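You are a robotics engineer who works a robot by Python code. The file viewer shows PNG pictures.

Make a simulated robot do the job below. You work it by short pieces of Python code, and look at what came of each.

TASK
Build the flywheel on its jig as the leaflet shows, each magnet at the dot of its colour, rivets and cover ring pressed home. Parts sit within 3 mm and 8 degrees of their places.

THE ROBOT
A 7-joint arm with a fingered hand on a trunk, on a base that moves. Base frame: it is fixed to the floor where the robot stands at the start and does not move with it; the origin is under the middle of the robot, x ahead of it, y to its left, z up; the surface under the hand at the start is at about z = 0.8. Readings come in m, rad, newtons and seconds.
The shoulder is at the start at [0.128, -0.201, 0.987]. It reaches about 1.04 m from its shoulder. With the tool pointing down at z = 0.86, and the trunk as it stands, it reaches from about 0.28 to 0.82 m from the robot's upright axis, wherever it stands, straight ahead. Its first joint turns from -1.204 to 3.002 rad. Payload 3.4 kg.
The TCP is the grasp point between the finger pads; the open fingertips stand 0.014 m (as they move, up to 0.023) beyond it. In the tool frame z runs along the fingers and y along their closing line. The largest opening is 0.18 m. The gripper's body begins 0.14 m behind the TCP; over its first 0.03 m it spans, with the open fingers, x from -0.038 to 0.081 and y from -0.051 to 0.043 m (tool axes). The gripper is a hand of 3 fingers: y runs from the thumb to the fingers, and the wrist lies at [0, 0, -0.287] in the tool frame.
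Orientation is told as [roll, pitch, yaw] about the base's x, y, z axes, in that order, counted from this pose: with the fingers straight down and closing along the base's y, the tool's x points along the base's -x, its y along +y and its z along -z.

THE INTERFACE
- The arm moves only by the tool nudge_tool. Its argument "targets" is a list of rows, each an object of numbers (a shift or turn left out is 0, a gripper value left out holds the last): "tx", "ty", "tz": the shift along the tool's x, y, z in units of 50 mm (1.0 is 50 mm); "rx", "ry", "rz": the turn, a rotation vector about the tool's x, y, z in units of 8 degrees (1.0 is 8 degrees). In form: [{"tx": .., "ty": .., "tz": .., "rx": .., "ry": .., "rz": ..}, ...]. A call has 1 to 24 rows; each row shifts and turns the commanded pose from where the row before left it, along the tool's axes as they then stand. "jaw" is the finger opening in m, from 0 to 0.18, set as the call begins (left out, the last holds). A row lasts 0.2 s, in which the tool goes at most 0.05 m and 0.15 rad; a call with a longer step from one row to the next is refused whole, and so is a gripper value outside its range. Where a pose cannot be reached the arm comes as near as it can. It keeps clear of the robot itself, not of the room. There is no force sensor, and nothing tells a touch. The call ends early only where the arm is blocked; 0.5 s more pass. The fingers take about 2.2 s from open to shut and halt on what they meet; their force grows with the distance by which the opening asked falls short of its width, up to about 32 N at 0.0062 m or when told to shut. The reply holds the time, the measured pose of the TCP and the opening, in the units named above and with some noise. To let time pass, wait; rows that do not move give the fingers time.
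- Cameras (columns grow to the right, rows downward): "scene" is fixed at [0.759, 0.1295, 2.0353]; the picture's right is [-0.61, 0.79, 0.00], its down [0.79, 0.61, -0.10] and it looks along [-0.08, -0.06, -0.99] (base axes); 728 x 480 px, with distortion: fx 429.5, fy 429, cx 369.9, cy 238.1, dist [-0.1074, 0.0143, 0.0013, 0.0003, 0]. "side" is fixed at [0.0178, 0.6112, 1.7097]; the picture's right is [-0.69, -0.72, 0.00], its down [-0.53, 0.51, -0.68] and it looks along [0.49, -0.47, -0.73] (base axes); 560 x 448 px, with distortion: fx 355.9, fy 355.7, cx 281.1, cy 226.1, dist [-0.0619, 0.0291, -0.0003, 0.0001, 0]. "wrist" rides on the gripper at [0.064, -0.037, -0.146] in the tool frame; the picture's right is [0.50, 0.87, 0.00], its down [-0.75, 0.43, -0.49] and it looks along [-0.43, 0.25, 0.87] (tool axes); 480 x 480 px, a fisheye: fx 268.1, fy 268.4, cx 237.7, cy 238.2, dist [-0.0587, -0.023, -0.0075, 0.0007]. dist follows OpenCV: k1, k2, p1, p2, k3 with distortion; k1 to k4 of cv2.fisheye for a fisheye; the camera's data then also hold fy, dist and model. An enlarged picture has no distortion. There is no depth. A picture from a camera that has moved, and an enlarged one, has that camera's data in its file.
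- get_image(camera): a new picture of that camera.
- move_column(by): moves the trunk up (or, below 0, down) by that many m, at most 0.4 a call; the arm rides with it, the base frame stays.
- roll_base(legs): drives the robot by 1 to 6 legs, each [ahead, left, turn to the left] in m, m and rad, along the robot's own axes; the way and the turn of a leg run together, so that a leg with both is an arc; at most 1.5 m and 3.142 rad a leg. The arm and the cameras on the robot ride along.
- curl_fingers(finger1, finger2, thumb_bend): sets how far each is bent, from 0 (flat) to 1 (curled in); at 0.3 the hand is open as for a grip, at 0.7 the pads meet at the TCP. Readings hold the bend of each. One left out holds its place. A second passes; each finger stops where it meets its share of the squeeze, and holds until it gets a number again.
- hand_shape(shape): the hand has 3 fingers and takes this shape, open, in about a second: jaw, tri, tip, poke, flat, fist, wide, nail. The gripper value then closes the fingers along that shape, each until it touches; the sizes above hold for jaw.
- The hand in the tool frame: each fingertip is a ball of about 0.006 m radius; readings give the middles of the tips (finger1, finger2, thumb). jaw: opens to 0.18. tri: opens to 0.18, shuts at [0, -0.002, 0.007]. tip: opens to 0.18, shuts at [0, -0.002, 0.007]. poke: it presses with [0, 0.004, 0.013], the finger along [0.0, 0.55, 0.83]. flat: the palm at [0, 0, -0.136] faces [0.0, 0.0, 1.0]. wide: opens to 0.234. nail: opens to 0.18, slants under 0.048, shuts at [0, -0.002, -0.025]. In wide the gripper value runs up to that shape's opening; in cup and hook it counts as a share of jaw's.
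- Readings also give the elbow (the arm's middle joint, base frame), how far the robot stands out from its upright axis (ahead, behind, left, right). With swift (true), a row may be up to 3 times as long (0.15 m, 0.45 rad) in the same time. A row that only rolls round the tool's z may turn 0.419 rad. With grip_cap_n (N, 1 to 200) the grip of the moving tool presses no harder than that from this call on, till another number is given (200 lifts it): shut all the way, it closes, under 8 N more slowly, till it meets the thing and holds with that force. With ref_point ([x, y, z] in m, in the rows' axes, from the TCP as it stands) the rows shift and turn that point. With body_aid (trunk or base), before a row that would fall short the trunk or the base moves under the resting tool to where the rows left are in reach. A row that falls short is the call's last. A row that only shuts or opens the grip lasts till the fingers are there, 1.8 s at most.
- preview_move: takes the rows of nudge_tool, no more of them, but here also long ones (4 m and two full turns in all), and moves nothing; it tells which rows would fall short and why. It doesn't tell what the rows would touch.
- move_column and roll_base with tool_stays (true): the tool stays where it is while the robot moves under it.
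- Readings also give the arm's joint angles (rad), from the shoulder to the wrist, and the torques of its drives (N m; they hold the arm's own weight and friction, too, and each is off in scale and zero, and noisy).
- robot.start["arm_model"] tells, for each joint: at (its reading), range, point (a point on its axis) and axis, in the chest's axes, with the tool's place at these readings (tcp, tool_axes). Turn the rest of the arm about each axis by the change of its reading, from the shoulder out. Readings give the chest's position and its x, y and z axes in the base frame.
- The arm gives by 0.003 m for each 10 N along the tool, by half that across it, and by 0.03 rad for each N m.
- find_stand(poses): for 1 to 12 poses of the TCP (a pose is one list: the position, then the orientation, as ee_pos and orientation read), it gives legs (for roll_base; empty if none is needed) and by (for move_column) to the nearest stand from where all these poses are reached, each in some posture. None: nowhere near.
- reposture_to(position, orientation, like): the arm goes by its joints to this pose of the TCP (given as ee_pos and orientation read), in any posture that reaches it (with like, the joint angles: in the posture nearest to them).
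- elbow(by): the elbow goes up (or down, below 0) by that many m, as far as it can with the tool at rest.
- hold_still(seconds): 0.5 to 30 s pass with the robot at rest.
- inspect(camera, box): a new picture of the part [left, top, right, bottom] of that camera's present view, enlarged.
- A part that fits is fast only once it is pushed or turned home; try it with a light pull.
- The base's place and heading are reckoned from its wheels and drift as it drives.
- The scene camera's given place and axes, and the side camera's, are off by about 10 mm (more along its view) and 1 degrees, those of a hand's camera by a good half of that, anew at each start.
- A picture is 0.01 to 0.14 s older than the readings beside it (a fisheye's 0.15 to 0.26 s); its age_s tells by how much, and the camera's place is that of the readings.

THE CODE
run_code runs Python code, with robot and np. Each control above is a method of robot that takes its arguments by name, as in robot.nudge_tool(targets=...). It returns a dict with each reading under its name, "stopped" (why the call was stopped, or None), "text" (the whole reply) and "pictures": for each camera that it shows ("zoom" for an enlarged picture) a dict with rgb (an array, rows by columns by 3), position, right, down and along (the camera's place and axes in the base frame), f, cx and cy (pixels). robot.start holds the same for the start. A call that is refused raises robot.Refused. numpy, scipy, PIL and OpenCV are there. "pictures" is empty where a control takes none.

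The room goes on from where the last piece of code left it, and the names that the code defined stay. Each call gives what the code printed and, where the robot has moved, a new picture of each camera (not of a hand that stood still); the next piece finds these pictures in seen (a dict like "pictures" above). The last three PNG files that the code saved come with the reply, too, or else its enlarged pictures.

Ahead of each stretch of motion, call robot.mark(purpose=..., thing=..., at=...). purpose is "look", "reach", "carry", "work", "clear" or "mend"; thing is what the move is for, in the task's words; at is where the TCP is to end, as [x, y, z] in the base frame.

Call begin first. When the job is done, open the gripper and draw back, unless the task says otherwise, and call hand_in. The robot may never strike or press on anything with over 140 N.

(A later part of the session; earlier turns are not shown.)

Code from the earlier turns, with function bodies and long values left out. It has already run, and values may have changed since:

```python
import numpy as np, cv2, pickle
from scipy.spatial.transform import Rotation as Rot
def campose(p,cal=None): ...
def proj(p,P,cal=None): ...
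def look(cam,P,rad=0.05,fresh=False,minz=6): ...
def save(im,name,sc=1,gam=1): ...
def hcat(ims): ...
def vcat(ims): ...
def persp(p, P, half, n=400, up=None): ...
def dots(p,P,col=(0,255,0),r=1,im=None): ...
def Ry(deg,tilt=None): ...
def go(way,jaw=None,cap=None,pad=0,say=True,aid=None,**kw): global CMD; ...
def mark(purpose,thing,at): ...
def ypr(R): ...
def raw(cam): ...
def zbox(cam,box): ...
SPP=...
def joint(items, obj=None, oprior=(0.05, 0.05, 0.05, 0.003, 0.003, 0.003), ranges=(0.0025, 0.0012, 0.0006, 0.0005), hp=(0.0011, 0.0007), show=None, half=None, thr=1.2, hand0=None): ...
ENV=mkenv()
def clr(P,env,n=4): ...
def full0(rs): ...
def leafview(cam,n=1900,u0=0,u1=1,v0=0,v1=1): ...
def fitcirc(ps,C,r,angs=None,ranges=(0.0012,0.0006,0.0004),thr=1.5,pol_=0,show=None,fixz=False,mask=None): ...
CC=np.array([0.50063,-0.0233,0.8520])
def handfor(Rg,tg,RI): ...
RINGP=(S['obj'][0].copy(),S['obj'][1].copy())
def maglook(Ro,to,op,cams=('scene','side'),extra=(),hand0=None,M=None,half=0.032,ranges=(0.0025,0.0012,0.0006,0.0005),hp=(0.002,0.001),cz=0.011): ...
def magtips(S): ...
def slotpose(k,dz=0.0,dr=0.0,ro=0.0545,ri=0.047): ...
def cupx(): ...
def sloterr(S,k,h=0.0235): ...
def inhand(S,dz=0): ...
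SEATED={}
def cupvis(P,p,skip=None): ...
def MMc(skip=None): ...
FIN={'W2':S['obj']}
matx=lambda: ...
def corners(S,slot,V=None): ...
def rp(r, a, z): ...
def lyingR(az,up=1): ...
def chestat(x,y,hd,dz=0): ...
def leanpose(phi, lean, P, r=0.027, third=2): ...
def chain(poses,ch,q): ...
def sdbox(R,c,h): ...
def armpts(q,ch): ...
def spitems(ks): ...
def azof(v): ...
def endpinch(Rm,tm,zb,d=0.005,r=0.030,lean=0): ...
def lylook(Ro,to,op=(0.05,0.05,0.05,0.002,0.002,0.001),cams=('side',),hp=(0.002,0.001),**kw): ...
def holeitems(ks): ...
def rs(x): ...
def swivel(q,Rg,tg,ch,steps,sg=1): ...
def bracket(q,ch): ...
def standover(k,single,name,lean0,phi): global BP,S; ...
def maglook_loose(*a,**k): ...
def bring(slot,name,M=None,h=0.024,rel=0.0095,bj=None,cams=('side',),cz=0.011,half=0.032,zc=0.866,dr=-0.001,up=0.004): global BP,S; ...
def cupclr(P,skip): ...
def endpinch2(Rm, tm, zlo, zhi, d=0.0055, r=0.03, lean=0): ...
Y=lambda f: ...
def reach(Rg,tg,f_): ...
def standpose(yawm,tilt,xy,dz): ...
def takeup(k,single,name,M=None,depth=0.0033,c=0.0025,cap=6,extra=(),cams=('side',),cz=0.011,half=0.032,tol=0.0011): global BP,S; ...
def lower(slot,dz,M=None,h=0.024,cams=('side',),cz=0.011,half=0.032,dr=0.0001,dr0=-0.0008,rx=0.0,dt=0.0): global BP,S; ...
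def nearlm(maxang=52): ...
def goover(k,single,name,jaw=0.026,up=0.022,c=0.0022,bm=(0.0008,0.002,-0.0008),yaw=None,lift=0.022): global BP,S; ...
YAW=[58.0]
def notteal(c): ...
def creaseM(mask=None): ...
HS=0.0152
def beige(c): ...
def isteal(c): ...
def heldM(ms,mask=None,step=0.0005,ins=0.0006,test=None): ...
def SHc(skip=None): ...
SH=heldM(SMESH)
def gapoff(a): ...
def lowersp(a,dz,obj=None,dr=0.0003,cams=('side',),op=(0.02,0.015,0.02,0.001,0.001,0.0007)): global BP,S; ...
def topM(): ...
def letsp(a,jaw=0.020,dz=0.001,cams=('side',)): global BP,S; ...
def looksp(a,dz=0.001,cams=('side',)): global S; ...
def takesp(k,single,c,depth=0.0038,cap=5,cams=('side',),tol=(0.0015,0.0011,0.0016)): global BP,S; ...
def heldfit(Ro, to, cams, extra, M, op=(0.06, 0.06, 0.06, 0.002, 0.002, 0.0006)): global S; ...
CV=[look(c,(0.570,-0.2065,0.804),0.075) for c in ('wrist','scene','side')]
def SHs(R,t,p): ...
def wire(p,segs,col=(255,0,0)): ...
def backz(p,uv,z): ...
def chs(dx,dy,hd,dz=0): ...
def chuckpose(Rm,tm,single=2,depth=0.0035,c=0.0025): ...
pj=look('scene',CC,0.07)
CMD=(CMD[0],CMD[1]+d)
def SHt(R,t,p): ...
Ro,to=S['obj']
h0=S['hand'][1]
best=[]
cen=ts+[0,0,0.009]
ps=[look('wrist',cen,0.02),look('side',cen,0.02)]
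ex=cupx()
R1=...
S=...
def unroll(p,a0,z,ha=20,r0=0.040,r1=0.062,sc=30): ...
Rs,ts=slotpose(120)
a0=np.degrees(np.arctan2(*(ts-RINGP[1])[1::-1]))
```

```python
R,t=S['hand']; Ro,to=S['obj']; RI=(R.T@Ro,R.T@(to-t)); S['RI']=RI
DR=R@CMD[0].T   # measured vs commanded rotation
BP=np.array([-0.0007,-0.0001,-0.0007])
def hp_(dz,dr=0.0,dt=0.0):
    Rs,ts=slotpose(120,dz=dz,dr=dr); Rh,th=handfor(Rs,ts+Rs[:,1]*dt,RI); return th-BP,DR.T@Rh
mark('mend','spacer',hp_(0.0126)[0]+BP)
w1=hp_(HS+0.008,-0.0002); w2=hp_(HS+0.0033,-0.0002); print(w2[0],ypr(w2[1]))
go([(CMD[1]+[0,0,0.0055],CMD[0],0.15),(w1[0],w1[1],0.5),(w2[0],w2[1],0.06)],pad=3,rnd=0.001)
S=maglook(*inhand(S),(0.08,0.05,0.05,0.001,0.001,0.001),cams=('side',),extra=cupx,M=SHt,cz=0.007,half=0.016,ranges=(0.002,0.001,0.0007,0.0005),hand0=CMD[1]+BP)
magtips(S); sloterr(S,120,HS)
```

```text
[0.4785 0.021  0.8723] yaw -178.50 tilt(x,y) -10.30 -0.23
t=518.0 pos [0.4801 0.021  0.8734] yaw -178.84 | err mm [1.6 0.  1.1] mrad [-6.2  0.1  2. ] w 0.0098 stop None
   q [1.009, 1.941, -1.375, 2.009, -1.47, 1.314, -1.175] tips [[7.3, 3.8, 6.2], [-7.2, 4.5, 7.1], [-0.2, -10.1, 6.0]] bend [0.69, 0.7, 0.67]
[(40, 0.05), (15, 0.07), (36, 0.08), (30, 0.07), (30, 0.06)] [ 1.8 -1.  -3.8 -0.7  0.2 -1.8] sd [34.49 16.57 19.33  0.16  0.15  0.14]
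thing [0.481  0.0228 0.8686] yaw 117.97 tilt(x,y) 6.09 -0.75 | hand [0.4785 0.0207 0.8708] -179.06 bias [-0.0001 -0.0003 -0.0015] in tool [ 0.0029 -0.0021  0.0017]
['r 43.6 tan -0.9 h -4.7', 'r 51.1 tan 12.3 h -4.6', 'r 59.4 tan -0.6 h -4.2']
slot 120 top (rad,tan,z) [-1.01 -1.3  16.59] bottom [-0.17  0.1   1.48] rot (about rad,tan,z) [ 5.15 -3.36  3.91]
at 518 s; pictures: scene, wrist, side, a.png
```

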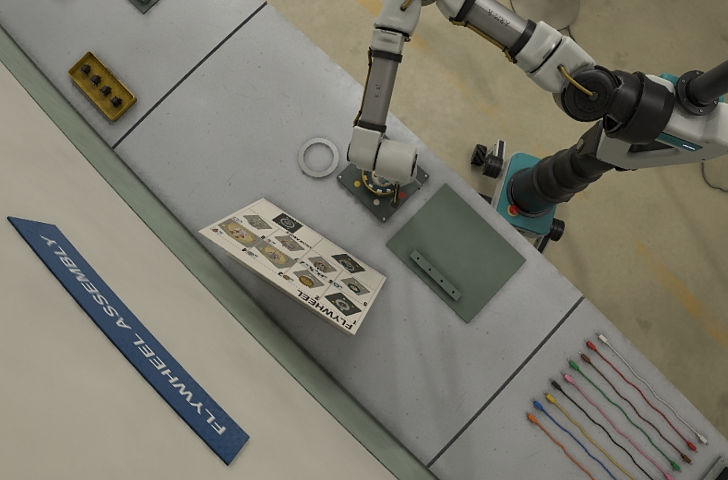

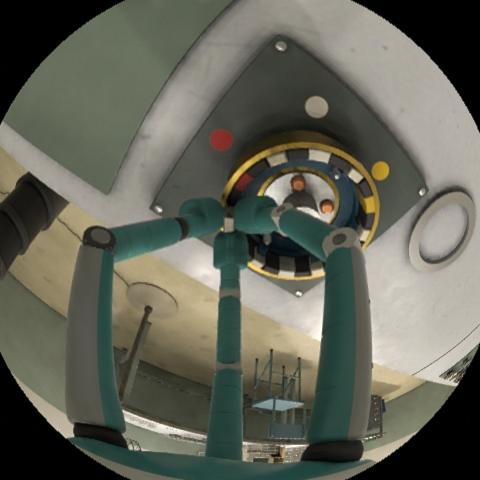

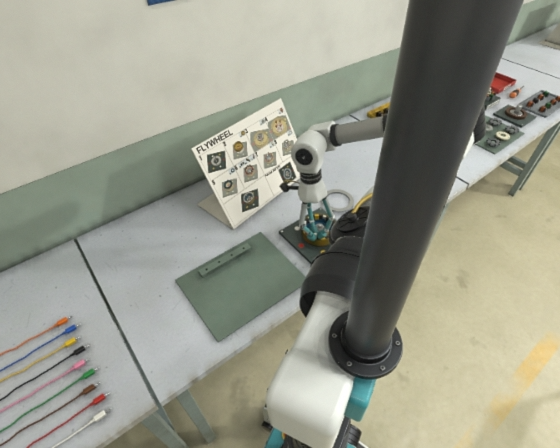

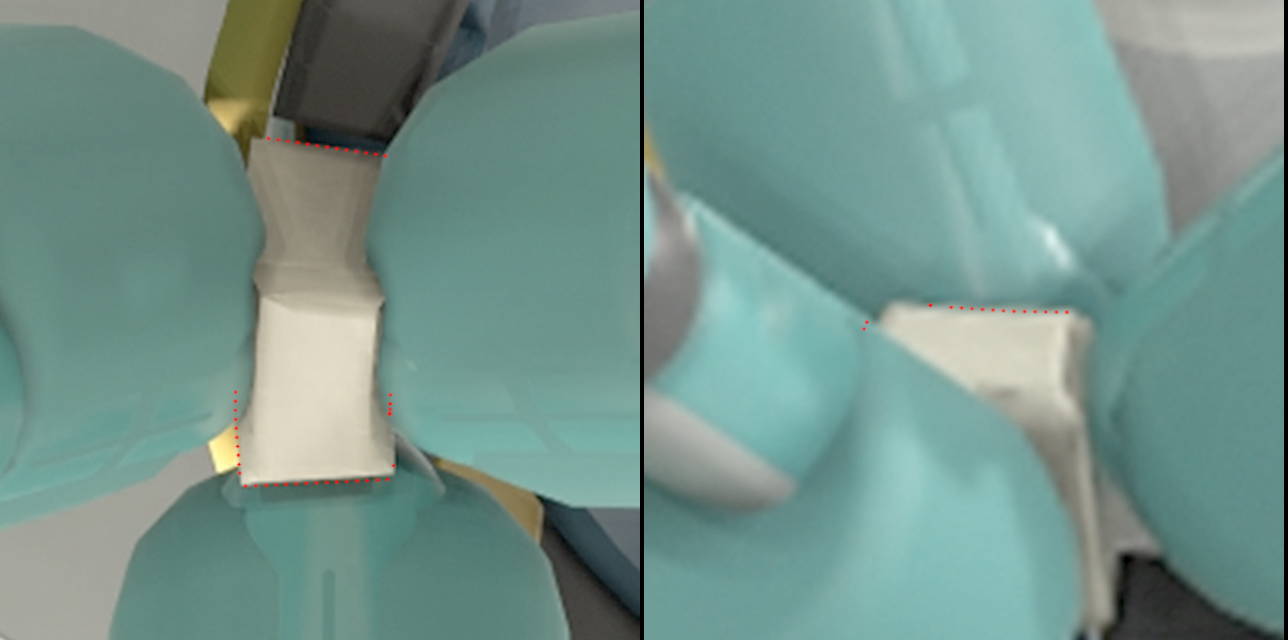

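```python
def spwire(R,t):
    ri,ro,ha,h=SPP['ri'],SPP['ro'],np.radians(SPP['ha']),SPP['h']; out=[]
    for z,c in ((-0.0006,0),(-h+0.001,0),(-h,0.00065)):
        a=np.linspace(-ha+c/0.05,ha-c/0.05,12)
        loop=np.vstack([np.c_[(ro-c)*np.cos(a)-0.05075,(ro-c)*np.sin(a),0*a+z],np.c_[(ri+c)*np.cos(a[::-1])-0.05075,(ri+c)*np.sin(a[::-1]),0*a+z]])
        out+= [loop,np.linspace(loop[11],loop[12],8),np.linspace(loop[23],loop[0],8)]
    for r in (ri,ro):
        for s in (-1,1): out.append(np.linspace([r*np.cos(ha)-0.05075,s*r*np.sin(ha),-0.0006],[r*np.cos(ha)-0.05075,s*r*np.sin(ha),-h+0.001],14))
    return np.vstack(out)@R.T+t
def showsp(S,fn='a.png',cams=('wrist','side'),half=0.014):
    R,t=S['obj']; cen=t-R[:,2]*0.008; ims=[]
    for c in cams:
        p=look(c,cen,0.018)
        if c=='wrist': p['adj']=S['adj']
        q=persp(p,cen,half,800,up=[0,0,1] if c=='side' else None); ims.append(dots(q,spwire(R,t),(255,0,0),r=1))
    save(hcat(ims),fn,gam=0.6)
S2=S; h0=S['hand'][1]; Ro,to=S['obj']; best=[]
cen=to-[0,0,0.008]; ps=[look('wrist',cen,0.02),look('side',cen,0.02)]; ex=cupx(); ray=to-campose(ps[0])[1]; ray/=np.linalg.norm(ray)
for ang in (-4,0,4):
  for s_ in (0,0.001,0.002):
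    R1=Ro@Rot.from_rotvec([np.radians(ang),0,0]).as_matrix(); t1=to+ray*s_
    try: S1=joint([(ps[0],SH,'obj'),(ps[1],SH,'obj',0.0003)]+ex,(R1,t1),oprior=(0.1,0.1,0.08,0.002,0.002,0.002),hp=(0.002,0.0007),hand0=h0,ranges=(0.0012,0.0008,0.0006,0.0005))
    except Exception as e: continue
    best.append((sum(n*np.exp(-(r or 9)/0.08) for n,r in S1['fit'][:2]),ang,s_,S1))
best.sort(key=lambda x:-x[0])
for b_ in best[:6]: print(np.round(b_[:3],3),b_[3]['fit'][:2],end=' '); sloterr(b_[3],120,HS)
showsp(best[0][3])
```

```text
[48.996  0.     0.001] [(45, 0.02), (23, 0.04)] slot 120 top (rad,tan,z) [-0.98 -1.77 16.61] bottom [0.48 0.04 1.59] rot (about rad,tan,z) [ 6.67 -5.75  3.83]
[46.578 -4.     0.001] [(44, 0.02), (23, 0.05)] slot 120 top (rad,tan,z) [-0.97 -1.82 16.64] bottom [0.54 0.04 1.63] rot (about rad,tan,z) [ 6.85 -5.92  3.77]
[46.043  4.     0.   ] [(44, 0.02), (22, 0.05)] slot 120 top (rad,tan,z) [-0.95 -1.82 16.63] bottom [0.48 0.03 1.61] rot (about rad,tan,z) [ 6.8  -5.67  3.88]
[44.659  4.     0.002] [(44, 0.02), (22, 0.06)] slot 120 top (rad,tan,z) [-0.96 -1.81 16.63] bottom [0.49 0.04 1.61] rot (about rad,tan,z) [ 6.79 -5.7   3.94]
[43.998 -4.     0.   ] [(40, 0.02), (24, 0.05)] slot 120 top (rad,tan,z) [-0.95 -1.75 16.65] bottom [0.42 0.05 1.62] rot (about rad,tan,z) [ 6.64 -5.45  4.22]
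[43.998  0.     0.   ] [(40, 0.02), (24, 0.05)] slot 120 top (rad,tan,z) [-0.95 -1.76 16.65] bottom [0.42 0.06 1.62] rot (about rad,tan,z) [ 6.68 -5.44  4.21]
at 518 s; pictures: a.png
```

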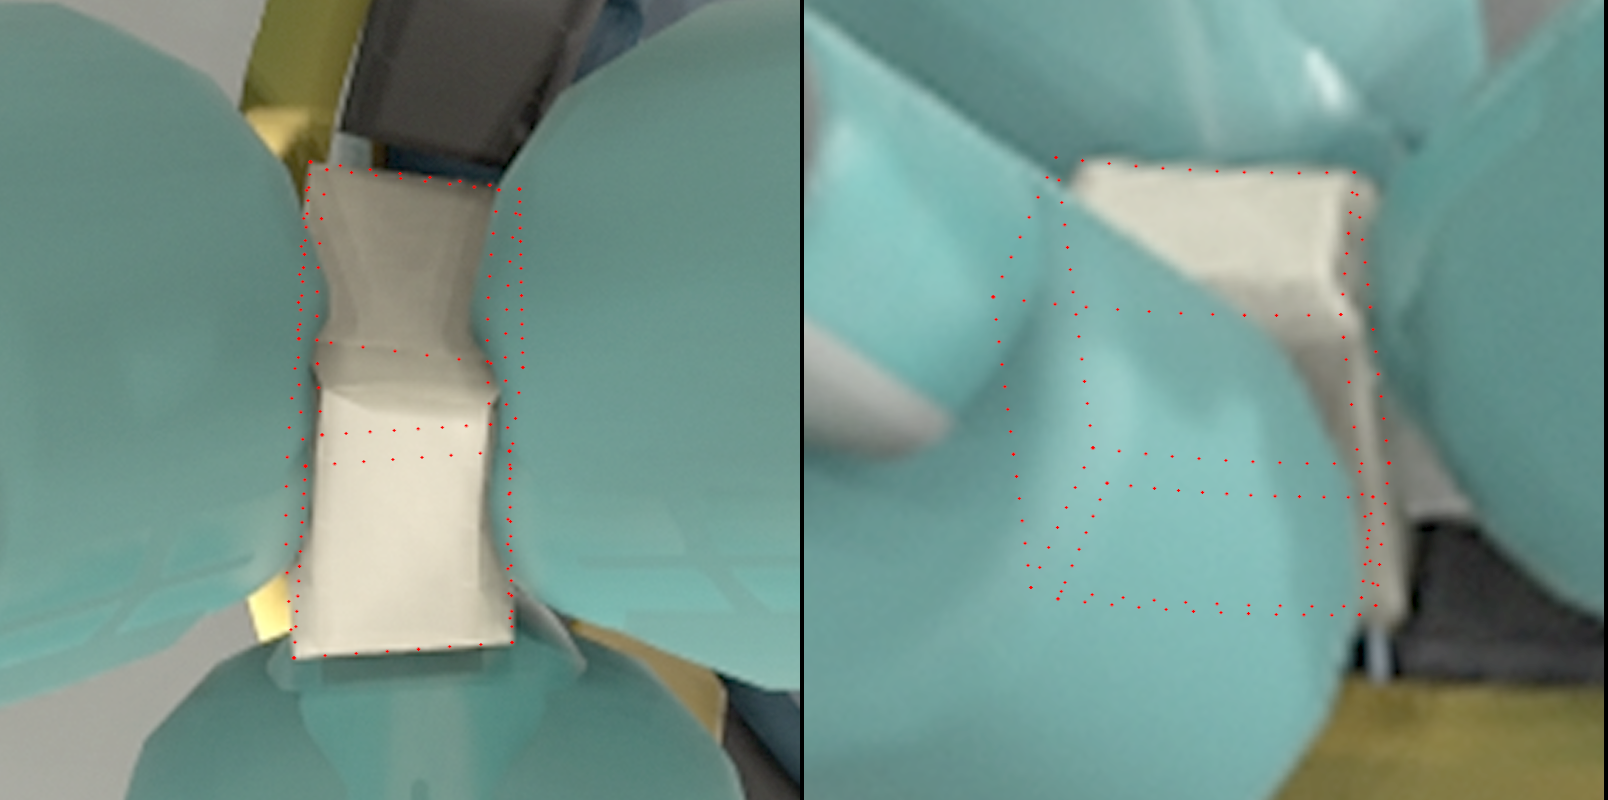

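```python
S=best[0][3]; R,t=S['hand']; Ro,to=S['obj']; S['RI']=(R.T@Ro,R.T@(to-t)); BP=t-CMD[1]
Rs,ts=slotpose(120); foot=to-Ro[:,2]*HS
Rt=Rs@Rot.from_rotvec(np.radians([3.0,-0.5,0.3])).as_matrix(); D=Rt@Ro.T
foot2=foot+Rs@np.array([-0.0003,-0.0007,-0.0005])
tn=foot2+D@(t-foot)-BP; print(tn-CMD[1],ypr(D@CMD[0]))
go([(tn,D@CMD[0],0.3)],pad=3)
def spfit(S,op=(0.06,0.05,0.05,0.001,0.001,0.001),rg=(0.0012,0.0008,0.0006,0.0005)):
    raw('wrist'); raw('side'); ex=cupx(); S0=joint(ex,None,hp=(0.002,0.002),hand0=CMD[1]+BP,ranges=(0.003,0.0015,0.0008,0.0005)); R,t=S0['hand']
    Ro,to=R@S['RI'][0],t+R@S['RI'][1]; cen=to-[0,0,0.008]; ps=[look('wrist',cen,0.02),look('side',cen,0.02)]; best=[]
    for ang in (-8,-4,0,4,8):
        D=Rot.from_rotvec(Ro[:,0]*np.radians(ang)).as_matrix(); pv=to-Ro[:,2]*0.005
        try: S1=joint([(ps[0],SHc(),'obj'),(ps[1],SHt,'obj',0.0003)]+ex,(D@Ro,pv+D@(to-pv)),oprior=op,hp=(0.002,0.0007),hand0=t,ranges=rg)
        except Exception as e: continue
        best.append((sum(n*np.exp(-(r or 9)/0.08) for n,r in S1['fit'][:2]),ang,S1))
    best.sort(key=lambda x:-x[0])
    for b_ in best[:3]: print(np.round(b_[:2],1),b_[2]['fit'][:2],end=' '); sloterr(b_[2],120,HS)
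    S1=best[0][2]; R,t=S1['hand']; S1['RI']=(R.T@S1['obj'][0],R.T@(S1['obj'][1]-t)); print('bias',t-CMD[1],'in tool',S1['RI'][1]); magtips(S1); showsp(S1); return S1
S=spfit(S)
```

```text
[-0.001   0.0011 -0.0005] yaw -112.66 tilt(x,y) -4.93 -3.12
t=519.4 pos [0.4782 0.0207 0.8716] yaw 177.47 | err mm [ 0.7 -1.4 -0.2] mrad [-2.5 -1.4  2. ] w 0.0098 stop None
   q [1.009, 1.988, -1.375, 2.108, -1.566, 1.241, -1.026] tips [[7.3, 3.8, 6.2], [-7.2, 4.5, 7.1], [-0.2, -10.1, 6.0]] bend [0.69, 0.7, 0.67]
[46.7  0. ] [(39, 0.02), (27, 0.04)] slot 120 top (rad,tan,z) [ 0.52 -0.68 16.37] bottom [0.3  0.18 1.2 ] rot (about rad,tan,z) [3.25 0.81 1.03]
[44.8 -8. ] [(39, 0.02), (27, 0.05)] slot 120 top (rad,tan,z) [ 0.51 -0.65 16.39] bottom [0.39 0.13 1.21] rot (about rad,tan,z) [2.95 0.42 1.04]
[44.7  4. ] [(44, 0.03), (27, 0.05)] slot 120 top (rad,tan,z) [ 0.57 -0.67 16.37] bottom [0.17 0.21 1.2 ] rot (about rad,tan,z) [3.32 1.46 1.61]
bias [-0.0007 -0.0003 -0.0009] in tool [ 0.003  -0.0024  0.0021]
['r 43.3 tan -0.7 h -4.2', 'r 50.9 tan 12.5 h -4.5', 'r 59.1 tan -0.6 h -4.0']
at 519 s; pictures: scene, wrist, side, a.png
```

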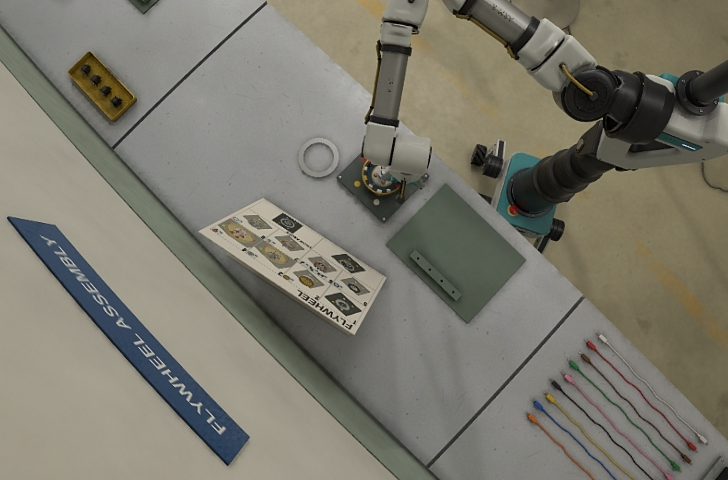

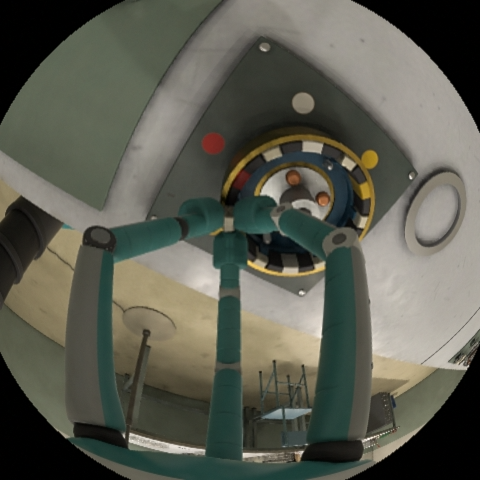

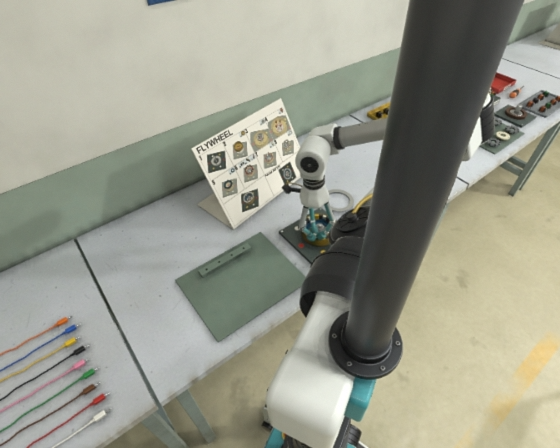

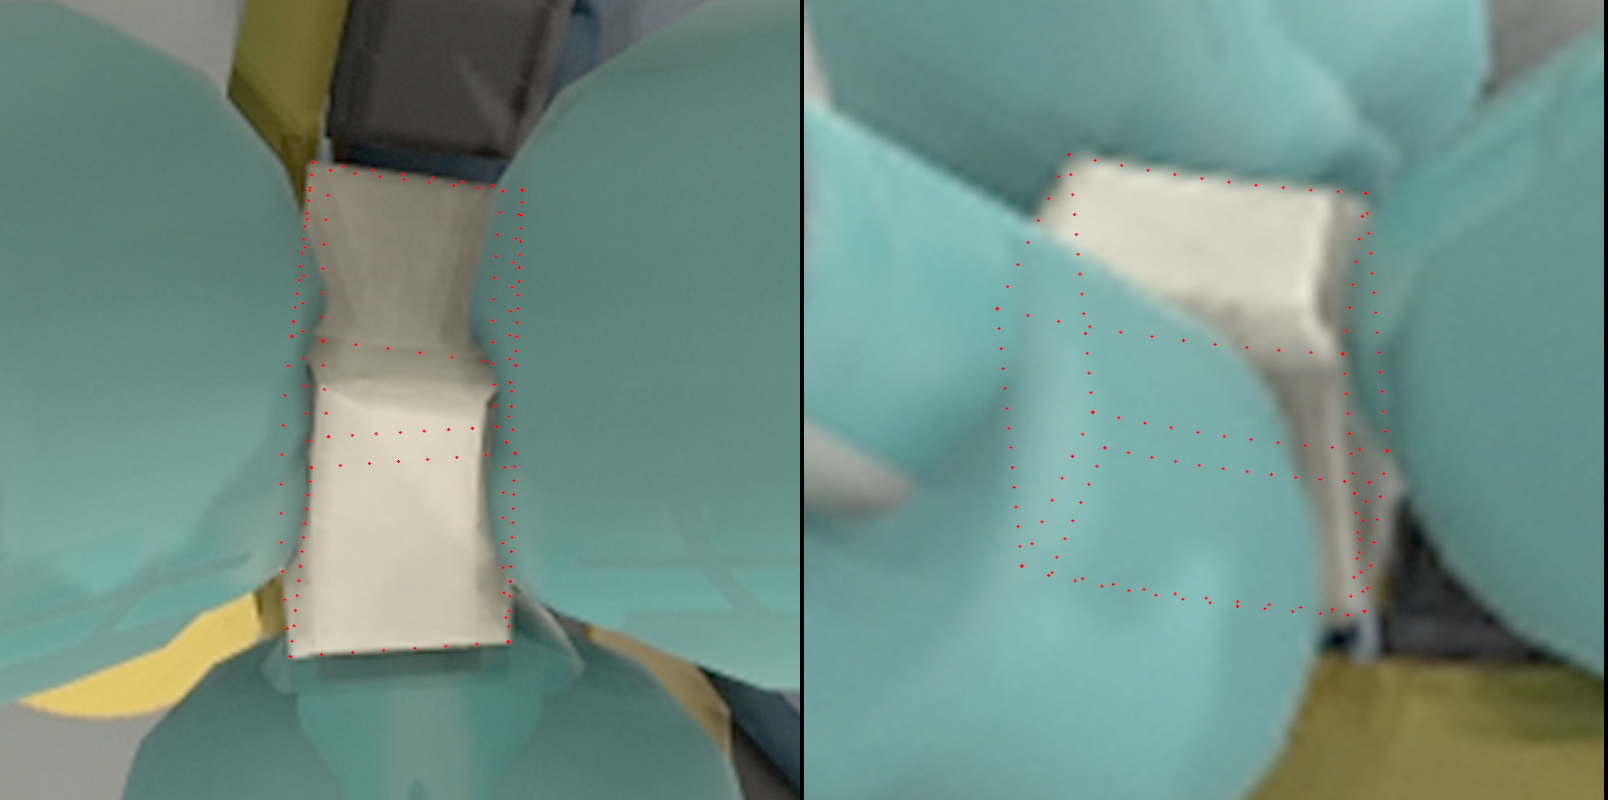

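```python
R,t=S['hand']; Ro,to=S['obj']; BP=t-CMD[1]; foot=to-Ro[:,2]*HS; way=[]
mark('carry','spacer',t+[0,0,-0.004])
for ang,dz,sp in ((-0.5,-0.002,0.05),(-2.3,-0.0041,0.05)):
    D=Rot.from_rotvec(Rs[:,0]*np.radians(ang)).as_matrix()
    way.append((foot+Rs@np.array([-0.0002,-0.0002,dz])+D@(t-foot)-BP,D@CMD[0],sp))
go(way,pad=3,rnd=0.0005)
S=spfit(S)
```

```text
t=521.3 pos [0.4779 0.0208 0.868 ] yaw 177.16 | err mm [ 0.8 -0.9  0.5] mrad [-1.3  4.4 -3.3] w 0.0098 stop None
   q [1.014, 2.012, -1.403, 2.121, -1.571, 1.183, -1.031] tips [[7.3, 3.8, 6.2], [-7.2, 4.5, 7.1], [-0.2, -10.1, 6.0]] bend [0.69, 0.7, 0.67]
[33.3  8. ] [(44, 0.04), (26, 0.11)] slot 120 top (rad,tan,z) [ 0.25 -0.51 12.47] bottom [ 0.69  1.38 -2.6 ] rot (about rad,tan,z) [ 7.14 -1.57 -1.13]
[31.4  4. ] [(33, 0.06), (26, 0.04)] slot 120 top (rad,tan,z) [ 0.25 -0.32 12.44] bottom [ 0.49  0.76 -2.72] rot (about rad,tan,z) [ 4.08 -0.88 -1.1 ]
[31. -8.] [(28, 0.02), (25, 0.08)] slot 120 top (rad,tan,z) [ 0.55  0.08 12.53] bottom [-0.03 -0.57 -2.65] rot (about rad,tan,z) [-2.42  2.24  1.68]
bias [-0.0009 -0.0002 -0.0008] in tool [ 0.0035 -0.0024  0.002 ]
['r 43.3 tan -0.9 h -3.8', 'r 50.5 tan 12.3 h -5.8', 'r 59.1 tan -0.3 h -4.3']
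at 521 s; pictures: scene, wrist, side, a.png
```

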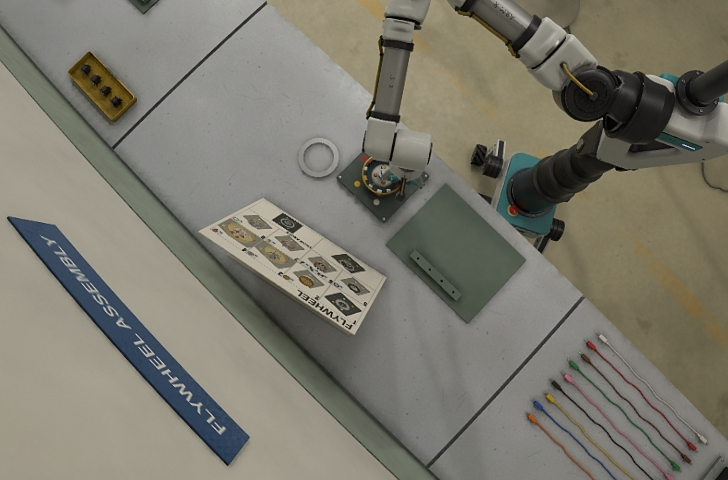

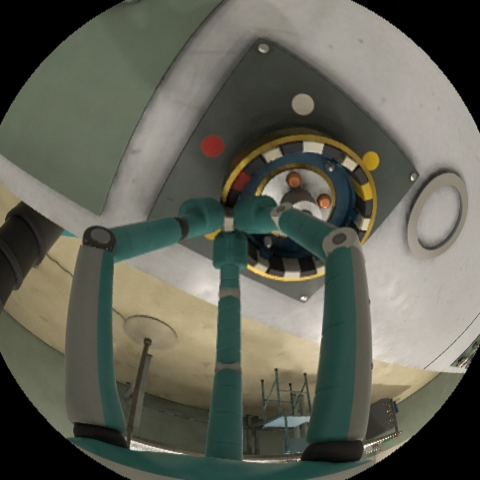

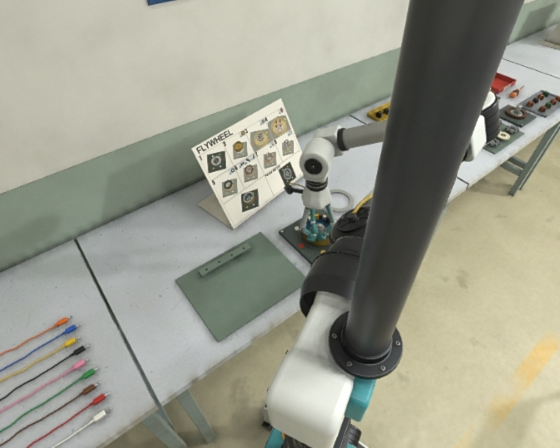

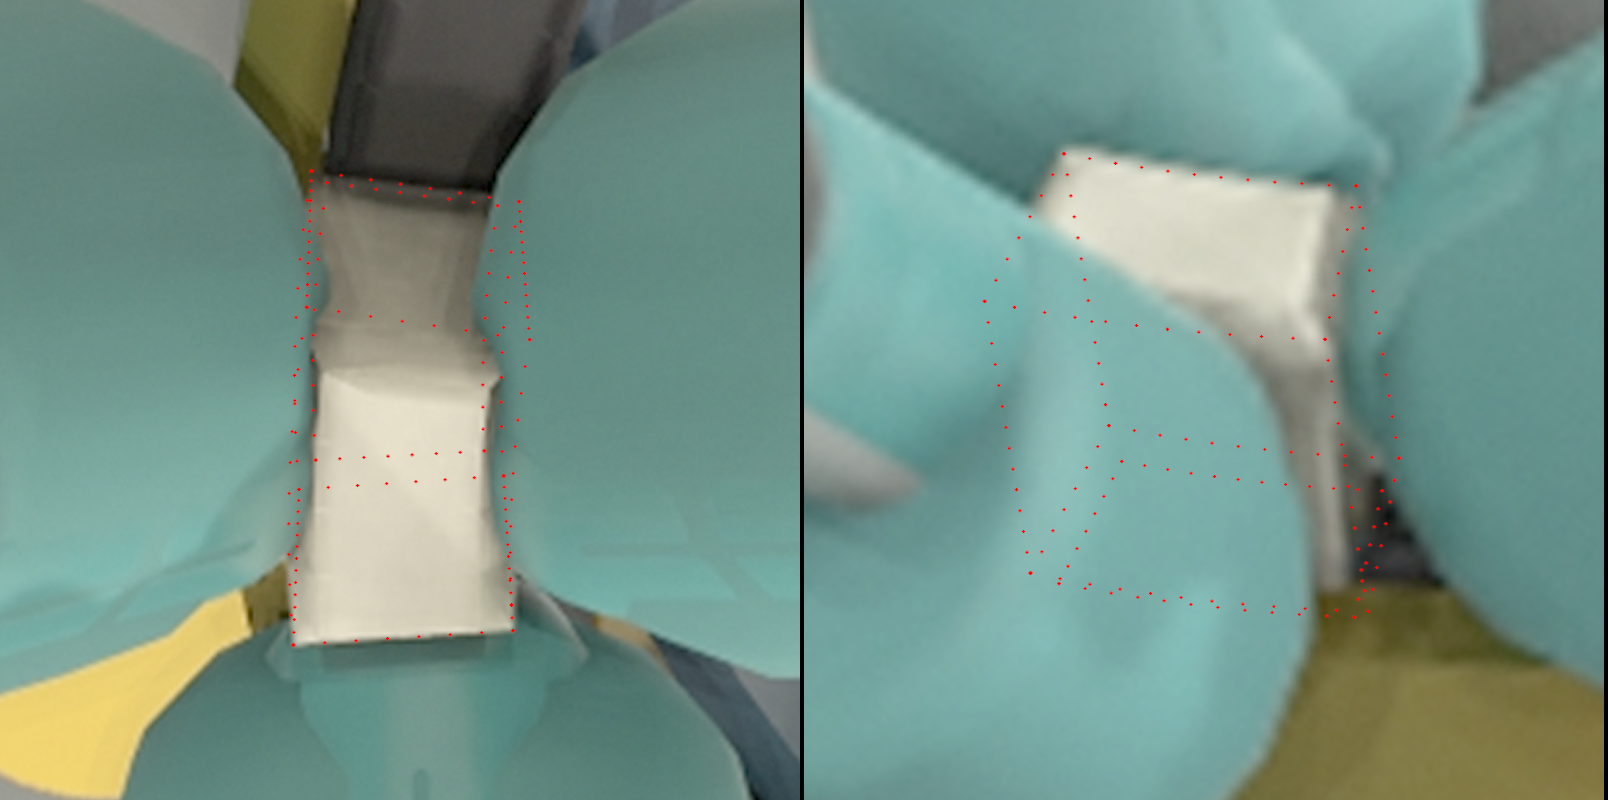

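```python
letsp(120)
```

```text
t=522.8 pos [0.4779 0.0208 0.8681] yaw 177.16 | err mm [ 0.8 -0.9  0.6] mrad [-1.3  4.4 -3.3] w 0.0193 stop None
   q [1.014, 2.012, -1.401, 2.121, -1.571, 1.183, -1.031] tips [[13.9, 8.3, 7.5], [-14.1, 7.9, 6.6], [0.0, -15.6, 7.6]] bend [0.66, 0.66, 0.66]
[(90, 0.05), (26, 0.04), (42, 0.07), (30, 0.1), (25, 0.06), (21, 0.07), (30, 0.05)] [ 0.6 -1.7 -4.2 -1.3  1.8 -1.3] sd [10.44 15.56  7.19  0.09  0.08  0.1 ]
thing [0.4789 0.0232 0.8526] yaw 114.23 tilt(x,y) -0.24 0.71 | hand [0.4763 0.0215 0.8668] 176.93 bias [-0.0009 -0.0002 -0.0008] in tool [ 0.0033 -0.0024  0.0139]
['r 36.7 tan -4.9 h 6.1', 'r 53.4 tan 19.7 h 8.5', 'r 64.1 tan -3.5 h 6.1']
slot 120 top (rad,tan,z) [0.13 0.39 0.64] bottom [ -0.06   0.41 -14.56] rot (about rad,tan,z) [0.07 0.75 0.17]
at 523 s; pictures: scene, wrist, side, a.png
```

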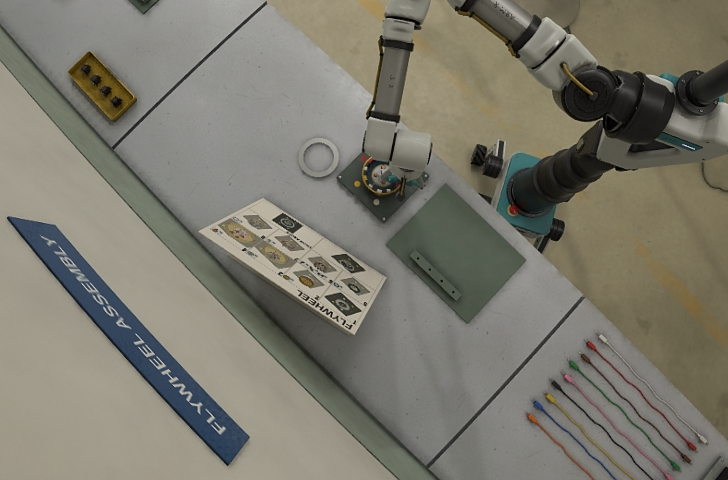

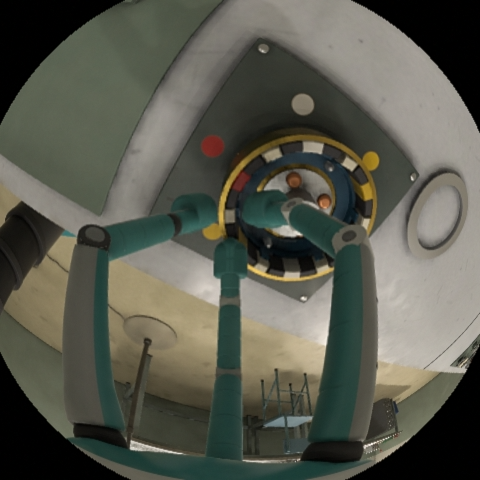

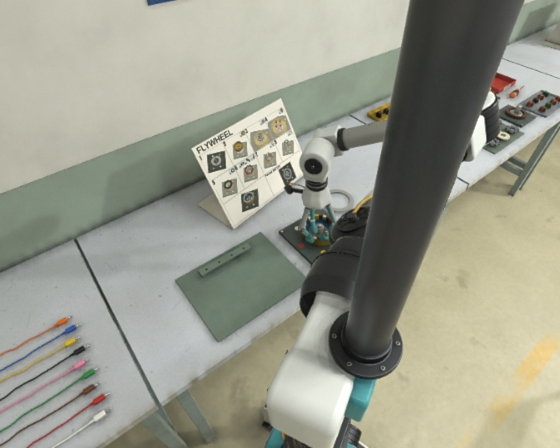

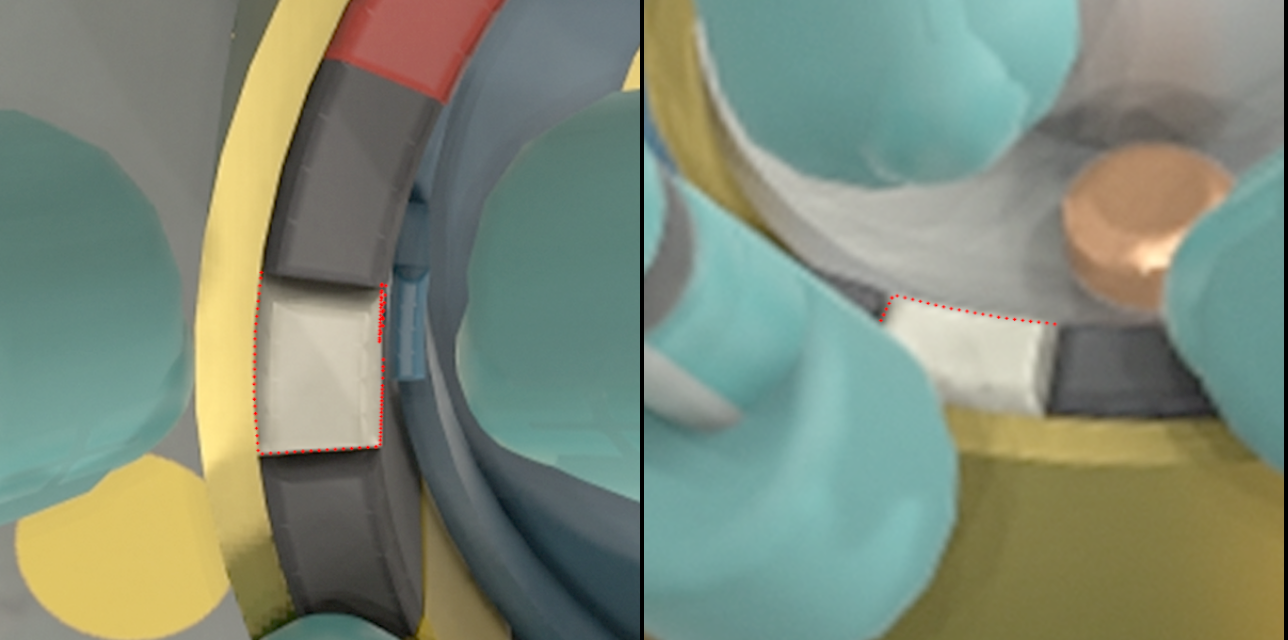

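```python
SEATED[120]=6.6; FIN[120]=S['obj']; ENV.pop('s6',None); YAW[0]=177
C0=np.array([0.570,-0.2065,0.805])
raw('wrist'); pw=zbox('wrist',[395,160,479,270]); pw['adj']=S['adj']
raw('scene'); psn=look('scene',C0,0.07); raw('side'); psd=look('side',C0,0.07)
save(hcat([persp(p,C0,0.066,900,up=[0,0,1])['rgb'] for p in (pw,psd)]),'a.png',gam=0.8)
a_=zbox('scene',[195,195,305,275]); save(a_['rgb'],'b.png',gam=0.9)
```

```text
at 523 s; pictures: a.png, b.png
```

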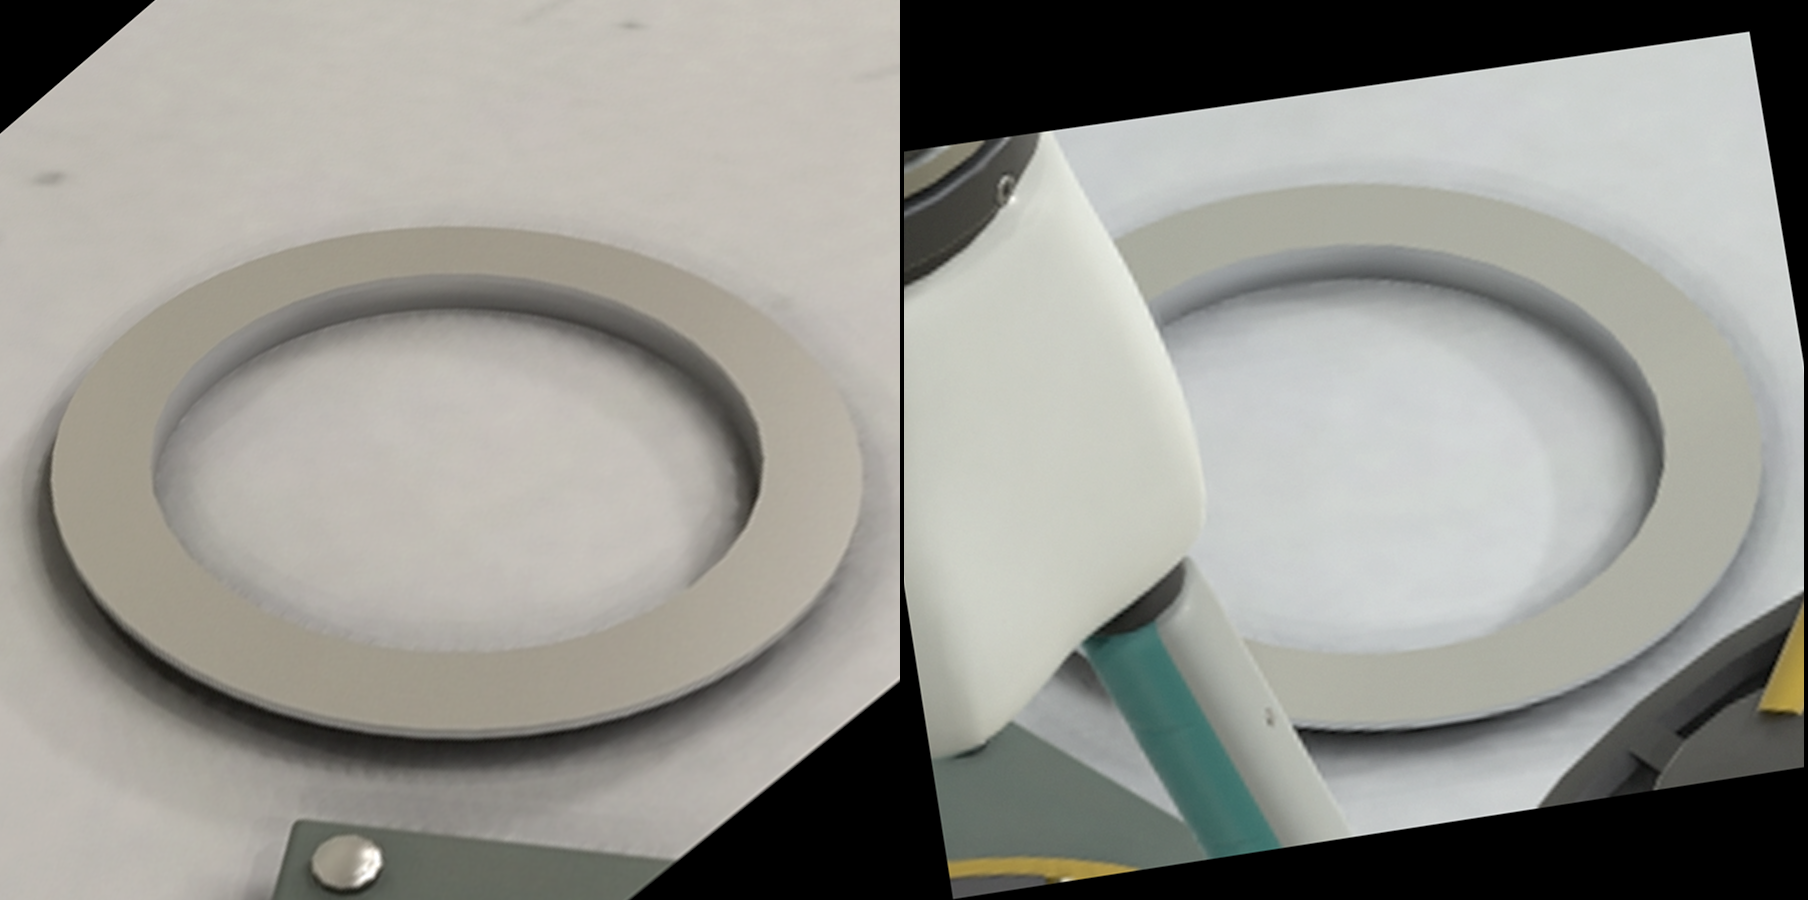

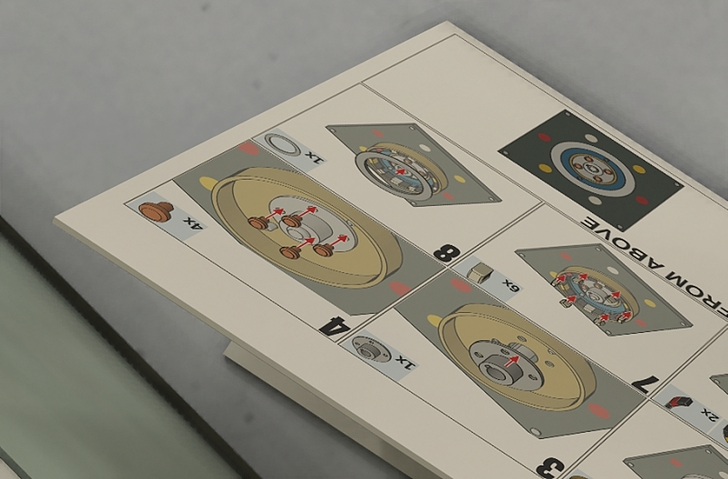

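```python
im=leafview('scene',1300,0.74,0.99,0.33,0.70); im2=leafview('side',1300,0.74,0.99,0.33,0.70)
save(hcat([cv2.resize(im,(950,950)),cv2.resize(im2,(950,950))]),'b.png',gam=0.9)
sh=[]
CV[0]['adj']=None
allp=[pw,psn,psd]
notteal=lambda c:~isteal(c)
def azs(p,lo,hi):
    d=campose(p)[1]-C0; a=np.degrees(np.arctan2(d[1],d[0])); return a+np.arange(lo,hi,2.0)
print('top inner'); xi=fitcirc([pw,psn],(0.570,-0.2065,0.8073),0.0448,ranges=(0.002,0.001,0.0005),show=sh)
print('top outer far'); xo=fitcirc([pw,psn],xi[:3],0.059,angs=[azs(pw,90,270),azs(psn,70,290)],ranges=(0.001,0.0005),show=sh,fixz=True)
save(hcat(sh),'a.png',gam=0.8)
```

```text
top inner
[ 568.73 -205.9   806.85   44.5 ] [(180, 0.3), (180, 0.07)]
top outer far
[ 568.75 -205.76  806.85   58.73] [(90, 0.28), (110, 0.06)]
at 523 s; pictures: b.png
```

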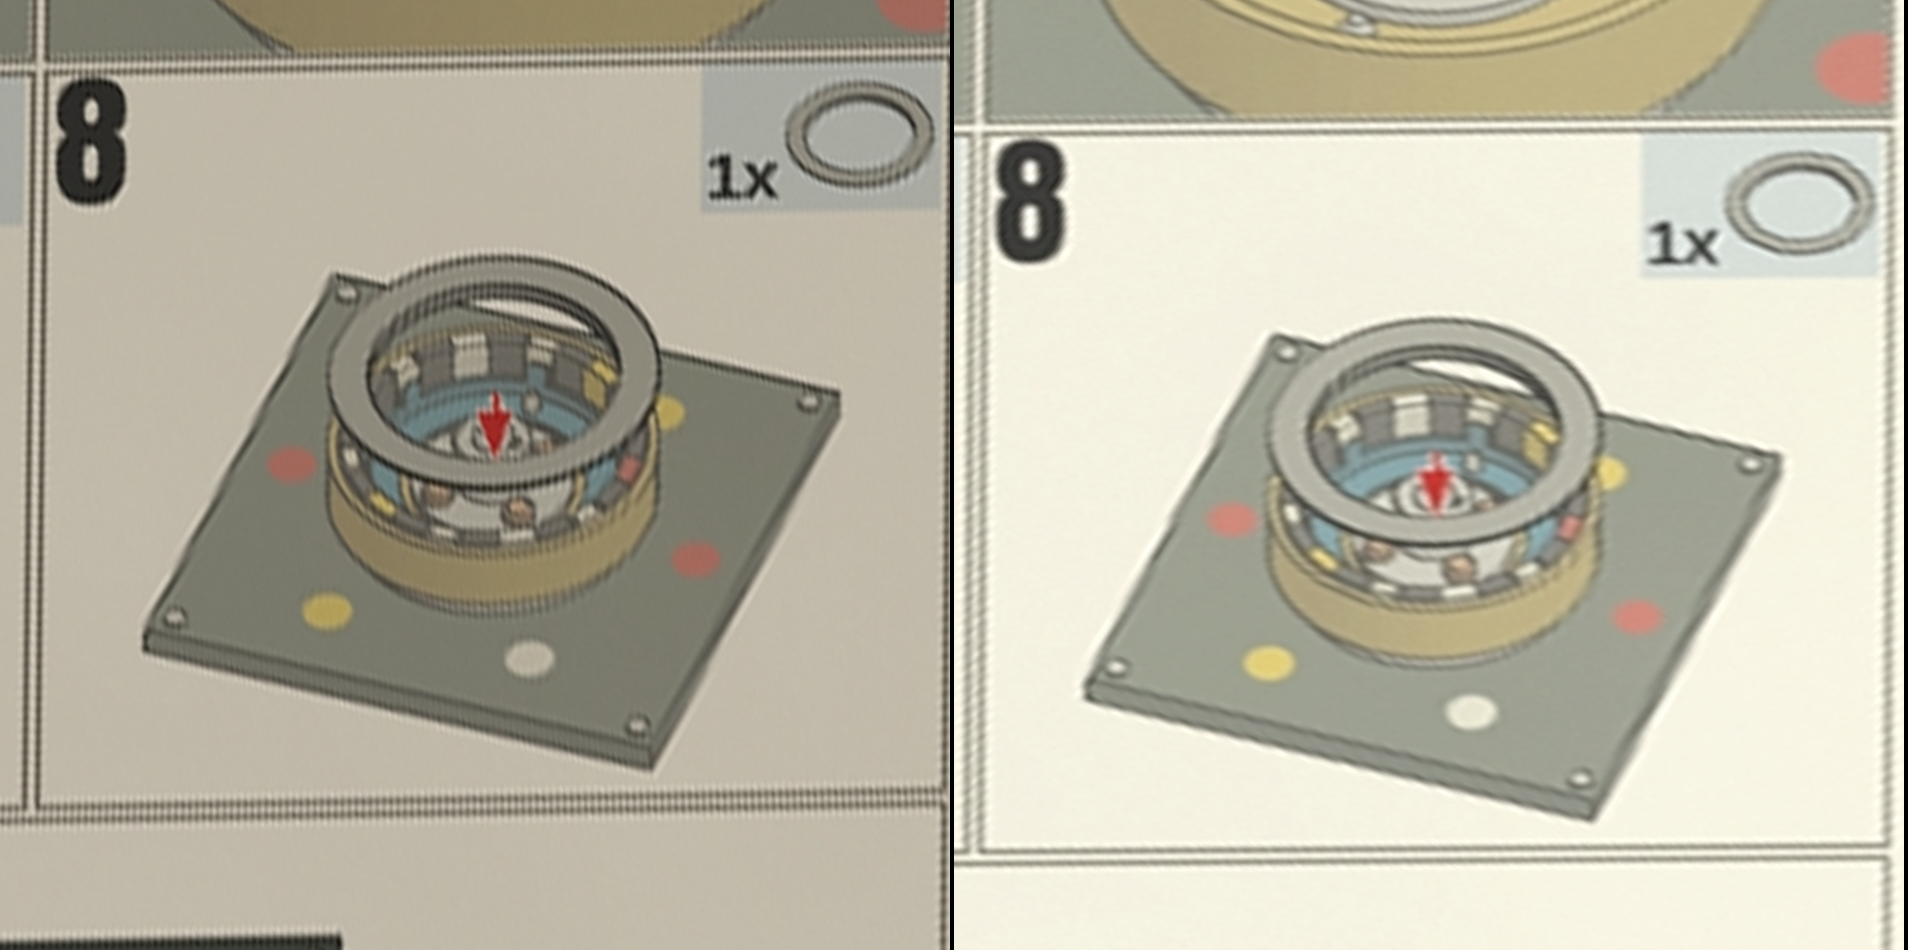

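```python
CVC=np.array([0.5690,-0.2060,0.8070])
def wall(p,C,r,a0,n=12,z0=0.798,z1=0.811,sc=40):
    a=np.radians(a0+np.linspace(-n,n,400)); z=np.linspace(z1,z0,int((z1-z0)*1000*sc)); A_,Z_=np.meshgrid(a,z)
    P=np.stack([C[0]+r*np.cos(A_),C[1]+r*np.sin(A_),Z_],-1); uv=proj(p,P.reshape(-1,3)).reshape(*A_.shape,2).astype(np.float32)
    im=cv2.remap(p['rgb'],uv[...,0],uv[...,1],cv2.INTER_CUBIC).copy()
    for zz in np.arange(0.799,0.811,0.001): im[int((z1-zz)*1000*sc),:14 if round(zz*1000)%5 else 40]=(255,0,0)
    return im
ims=[]
for p in (pw,psd):
    xi=fitcirc([p],CVC,0.0446,ranges=(0.002,0.001,0.0005),fixz=True,angs=[azs(p,-180,180) if p is pw else azs(p,20,200)],mask=lambda c:~isteal(c))
    a0=azs(p,0,2)[0]; ims+=[wall(p,xi,xi[3],a0+180),wall(p,xi,xi[3]+0.0142,a0+(0 if p is pw else 15))]
save(hcat(ims),'a.png',gam=0.7)
for yw in range(140,221,10):
    R=Ry(yw); t=CVC*[1,1,0]+[0,0,0.8063+0.007]
    print(yw,[c for c in clr(full0([0.0690]*3)@R.T+t,ENV) if c[1]!='table'][:2])
```

```text
[ 569.01 -205.57  807.     44.39] [(180, 0.09)]
[ 568.67 -206.34  807.     44.46] [(90, 0.06)]
140 [(30.8, 'plate'), (100.3, 'cup')]
150 [(18.5, 'plate'), (87.5, 'cup')]
160 [(7.1, 'plate'), (74.3, 'cup')]
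170 [(1.8, 'plate'), (62.1, 'cup')]
180 [(2.0, 'plate'), (53.0, 'cup')]
190 [(4.3, 'plate'), (46.7, 'cup')]
200 [(8.6, 'plate'), (44.4, 'cup')]
210 [(15.0, 'plate'), (46.5, 'cup')]
220 [(23.0, 'plate'), (51.7, 'cup')]
at 523 s; pictures: a.png
```

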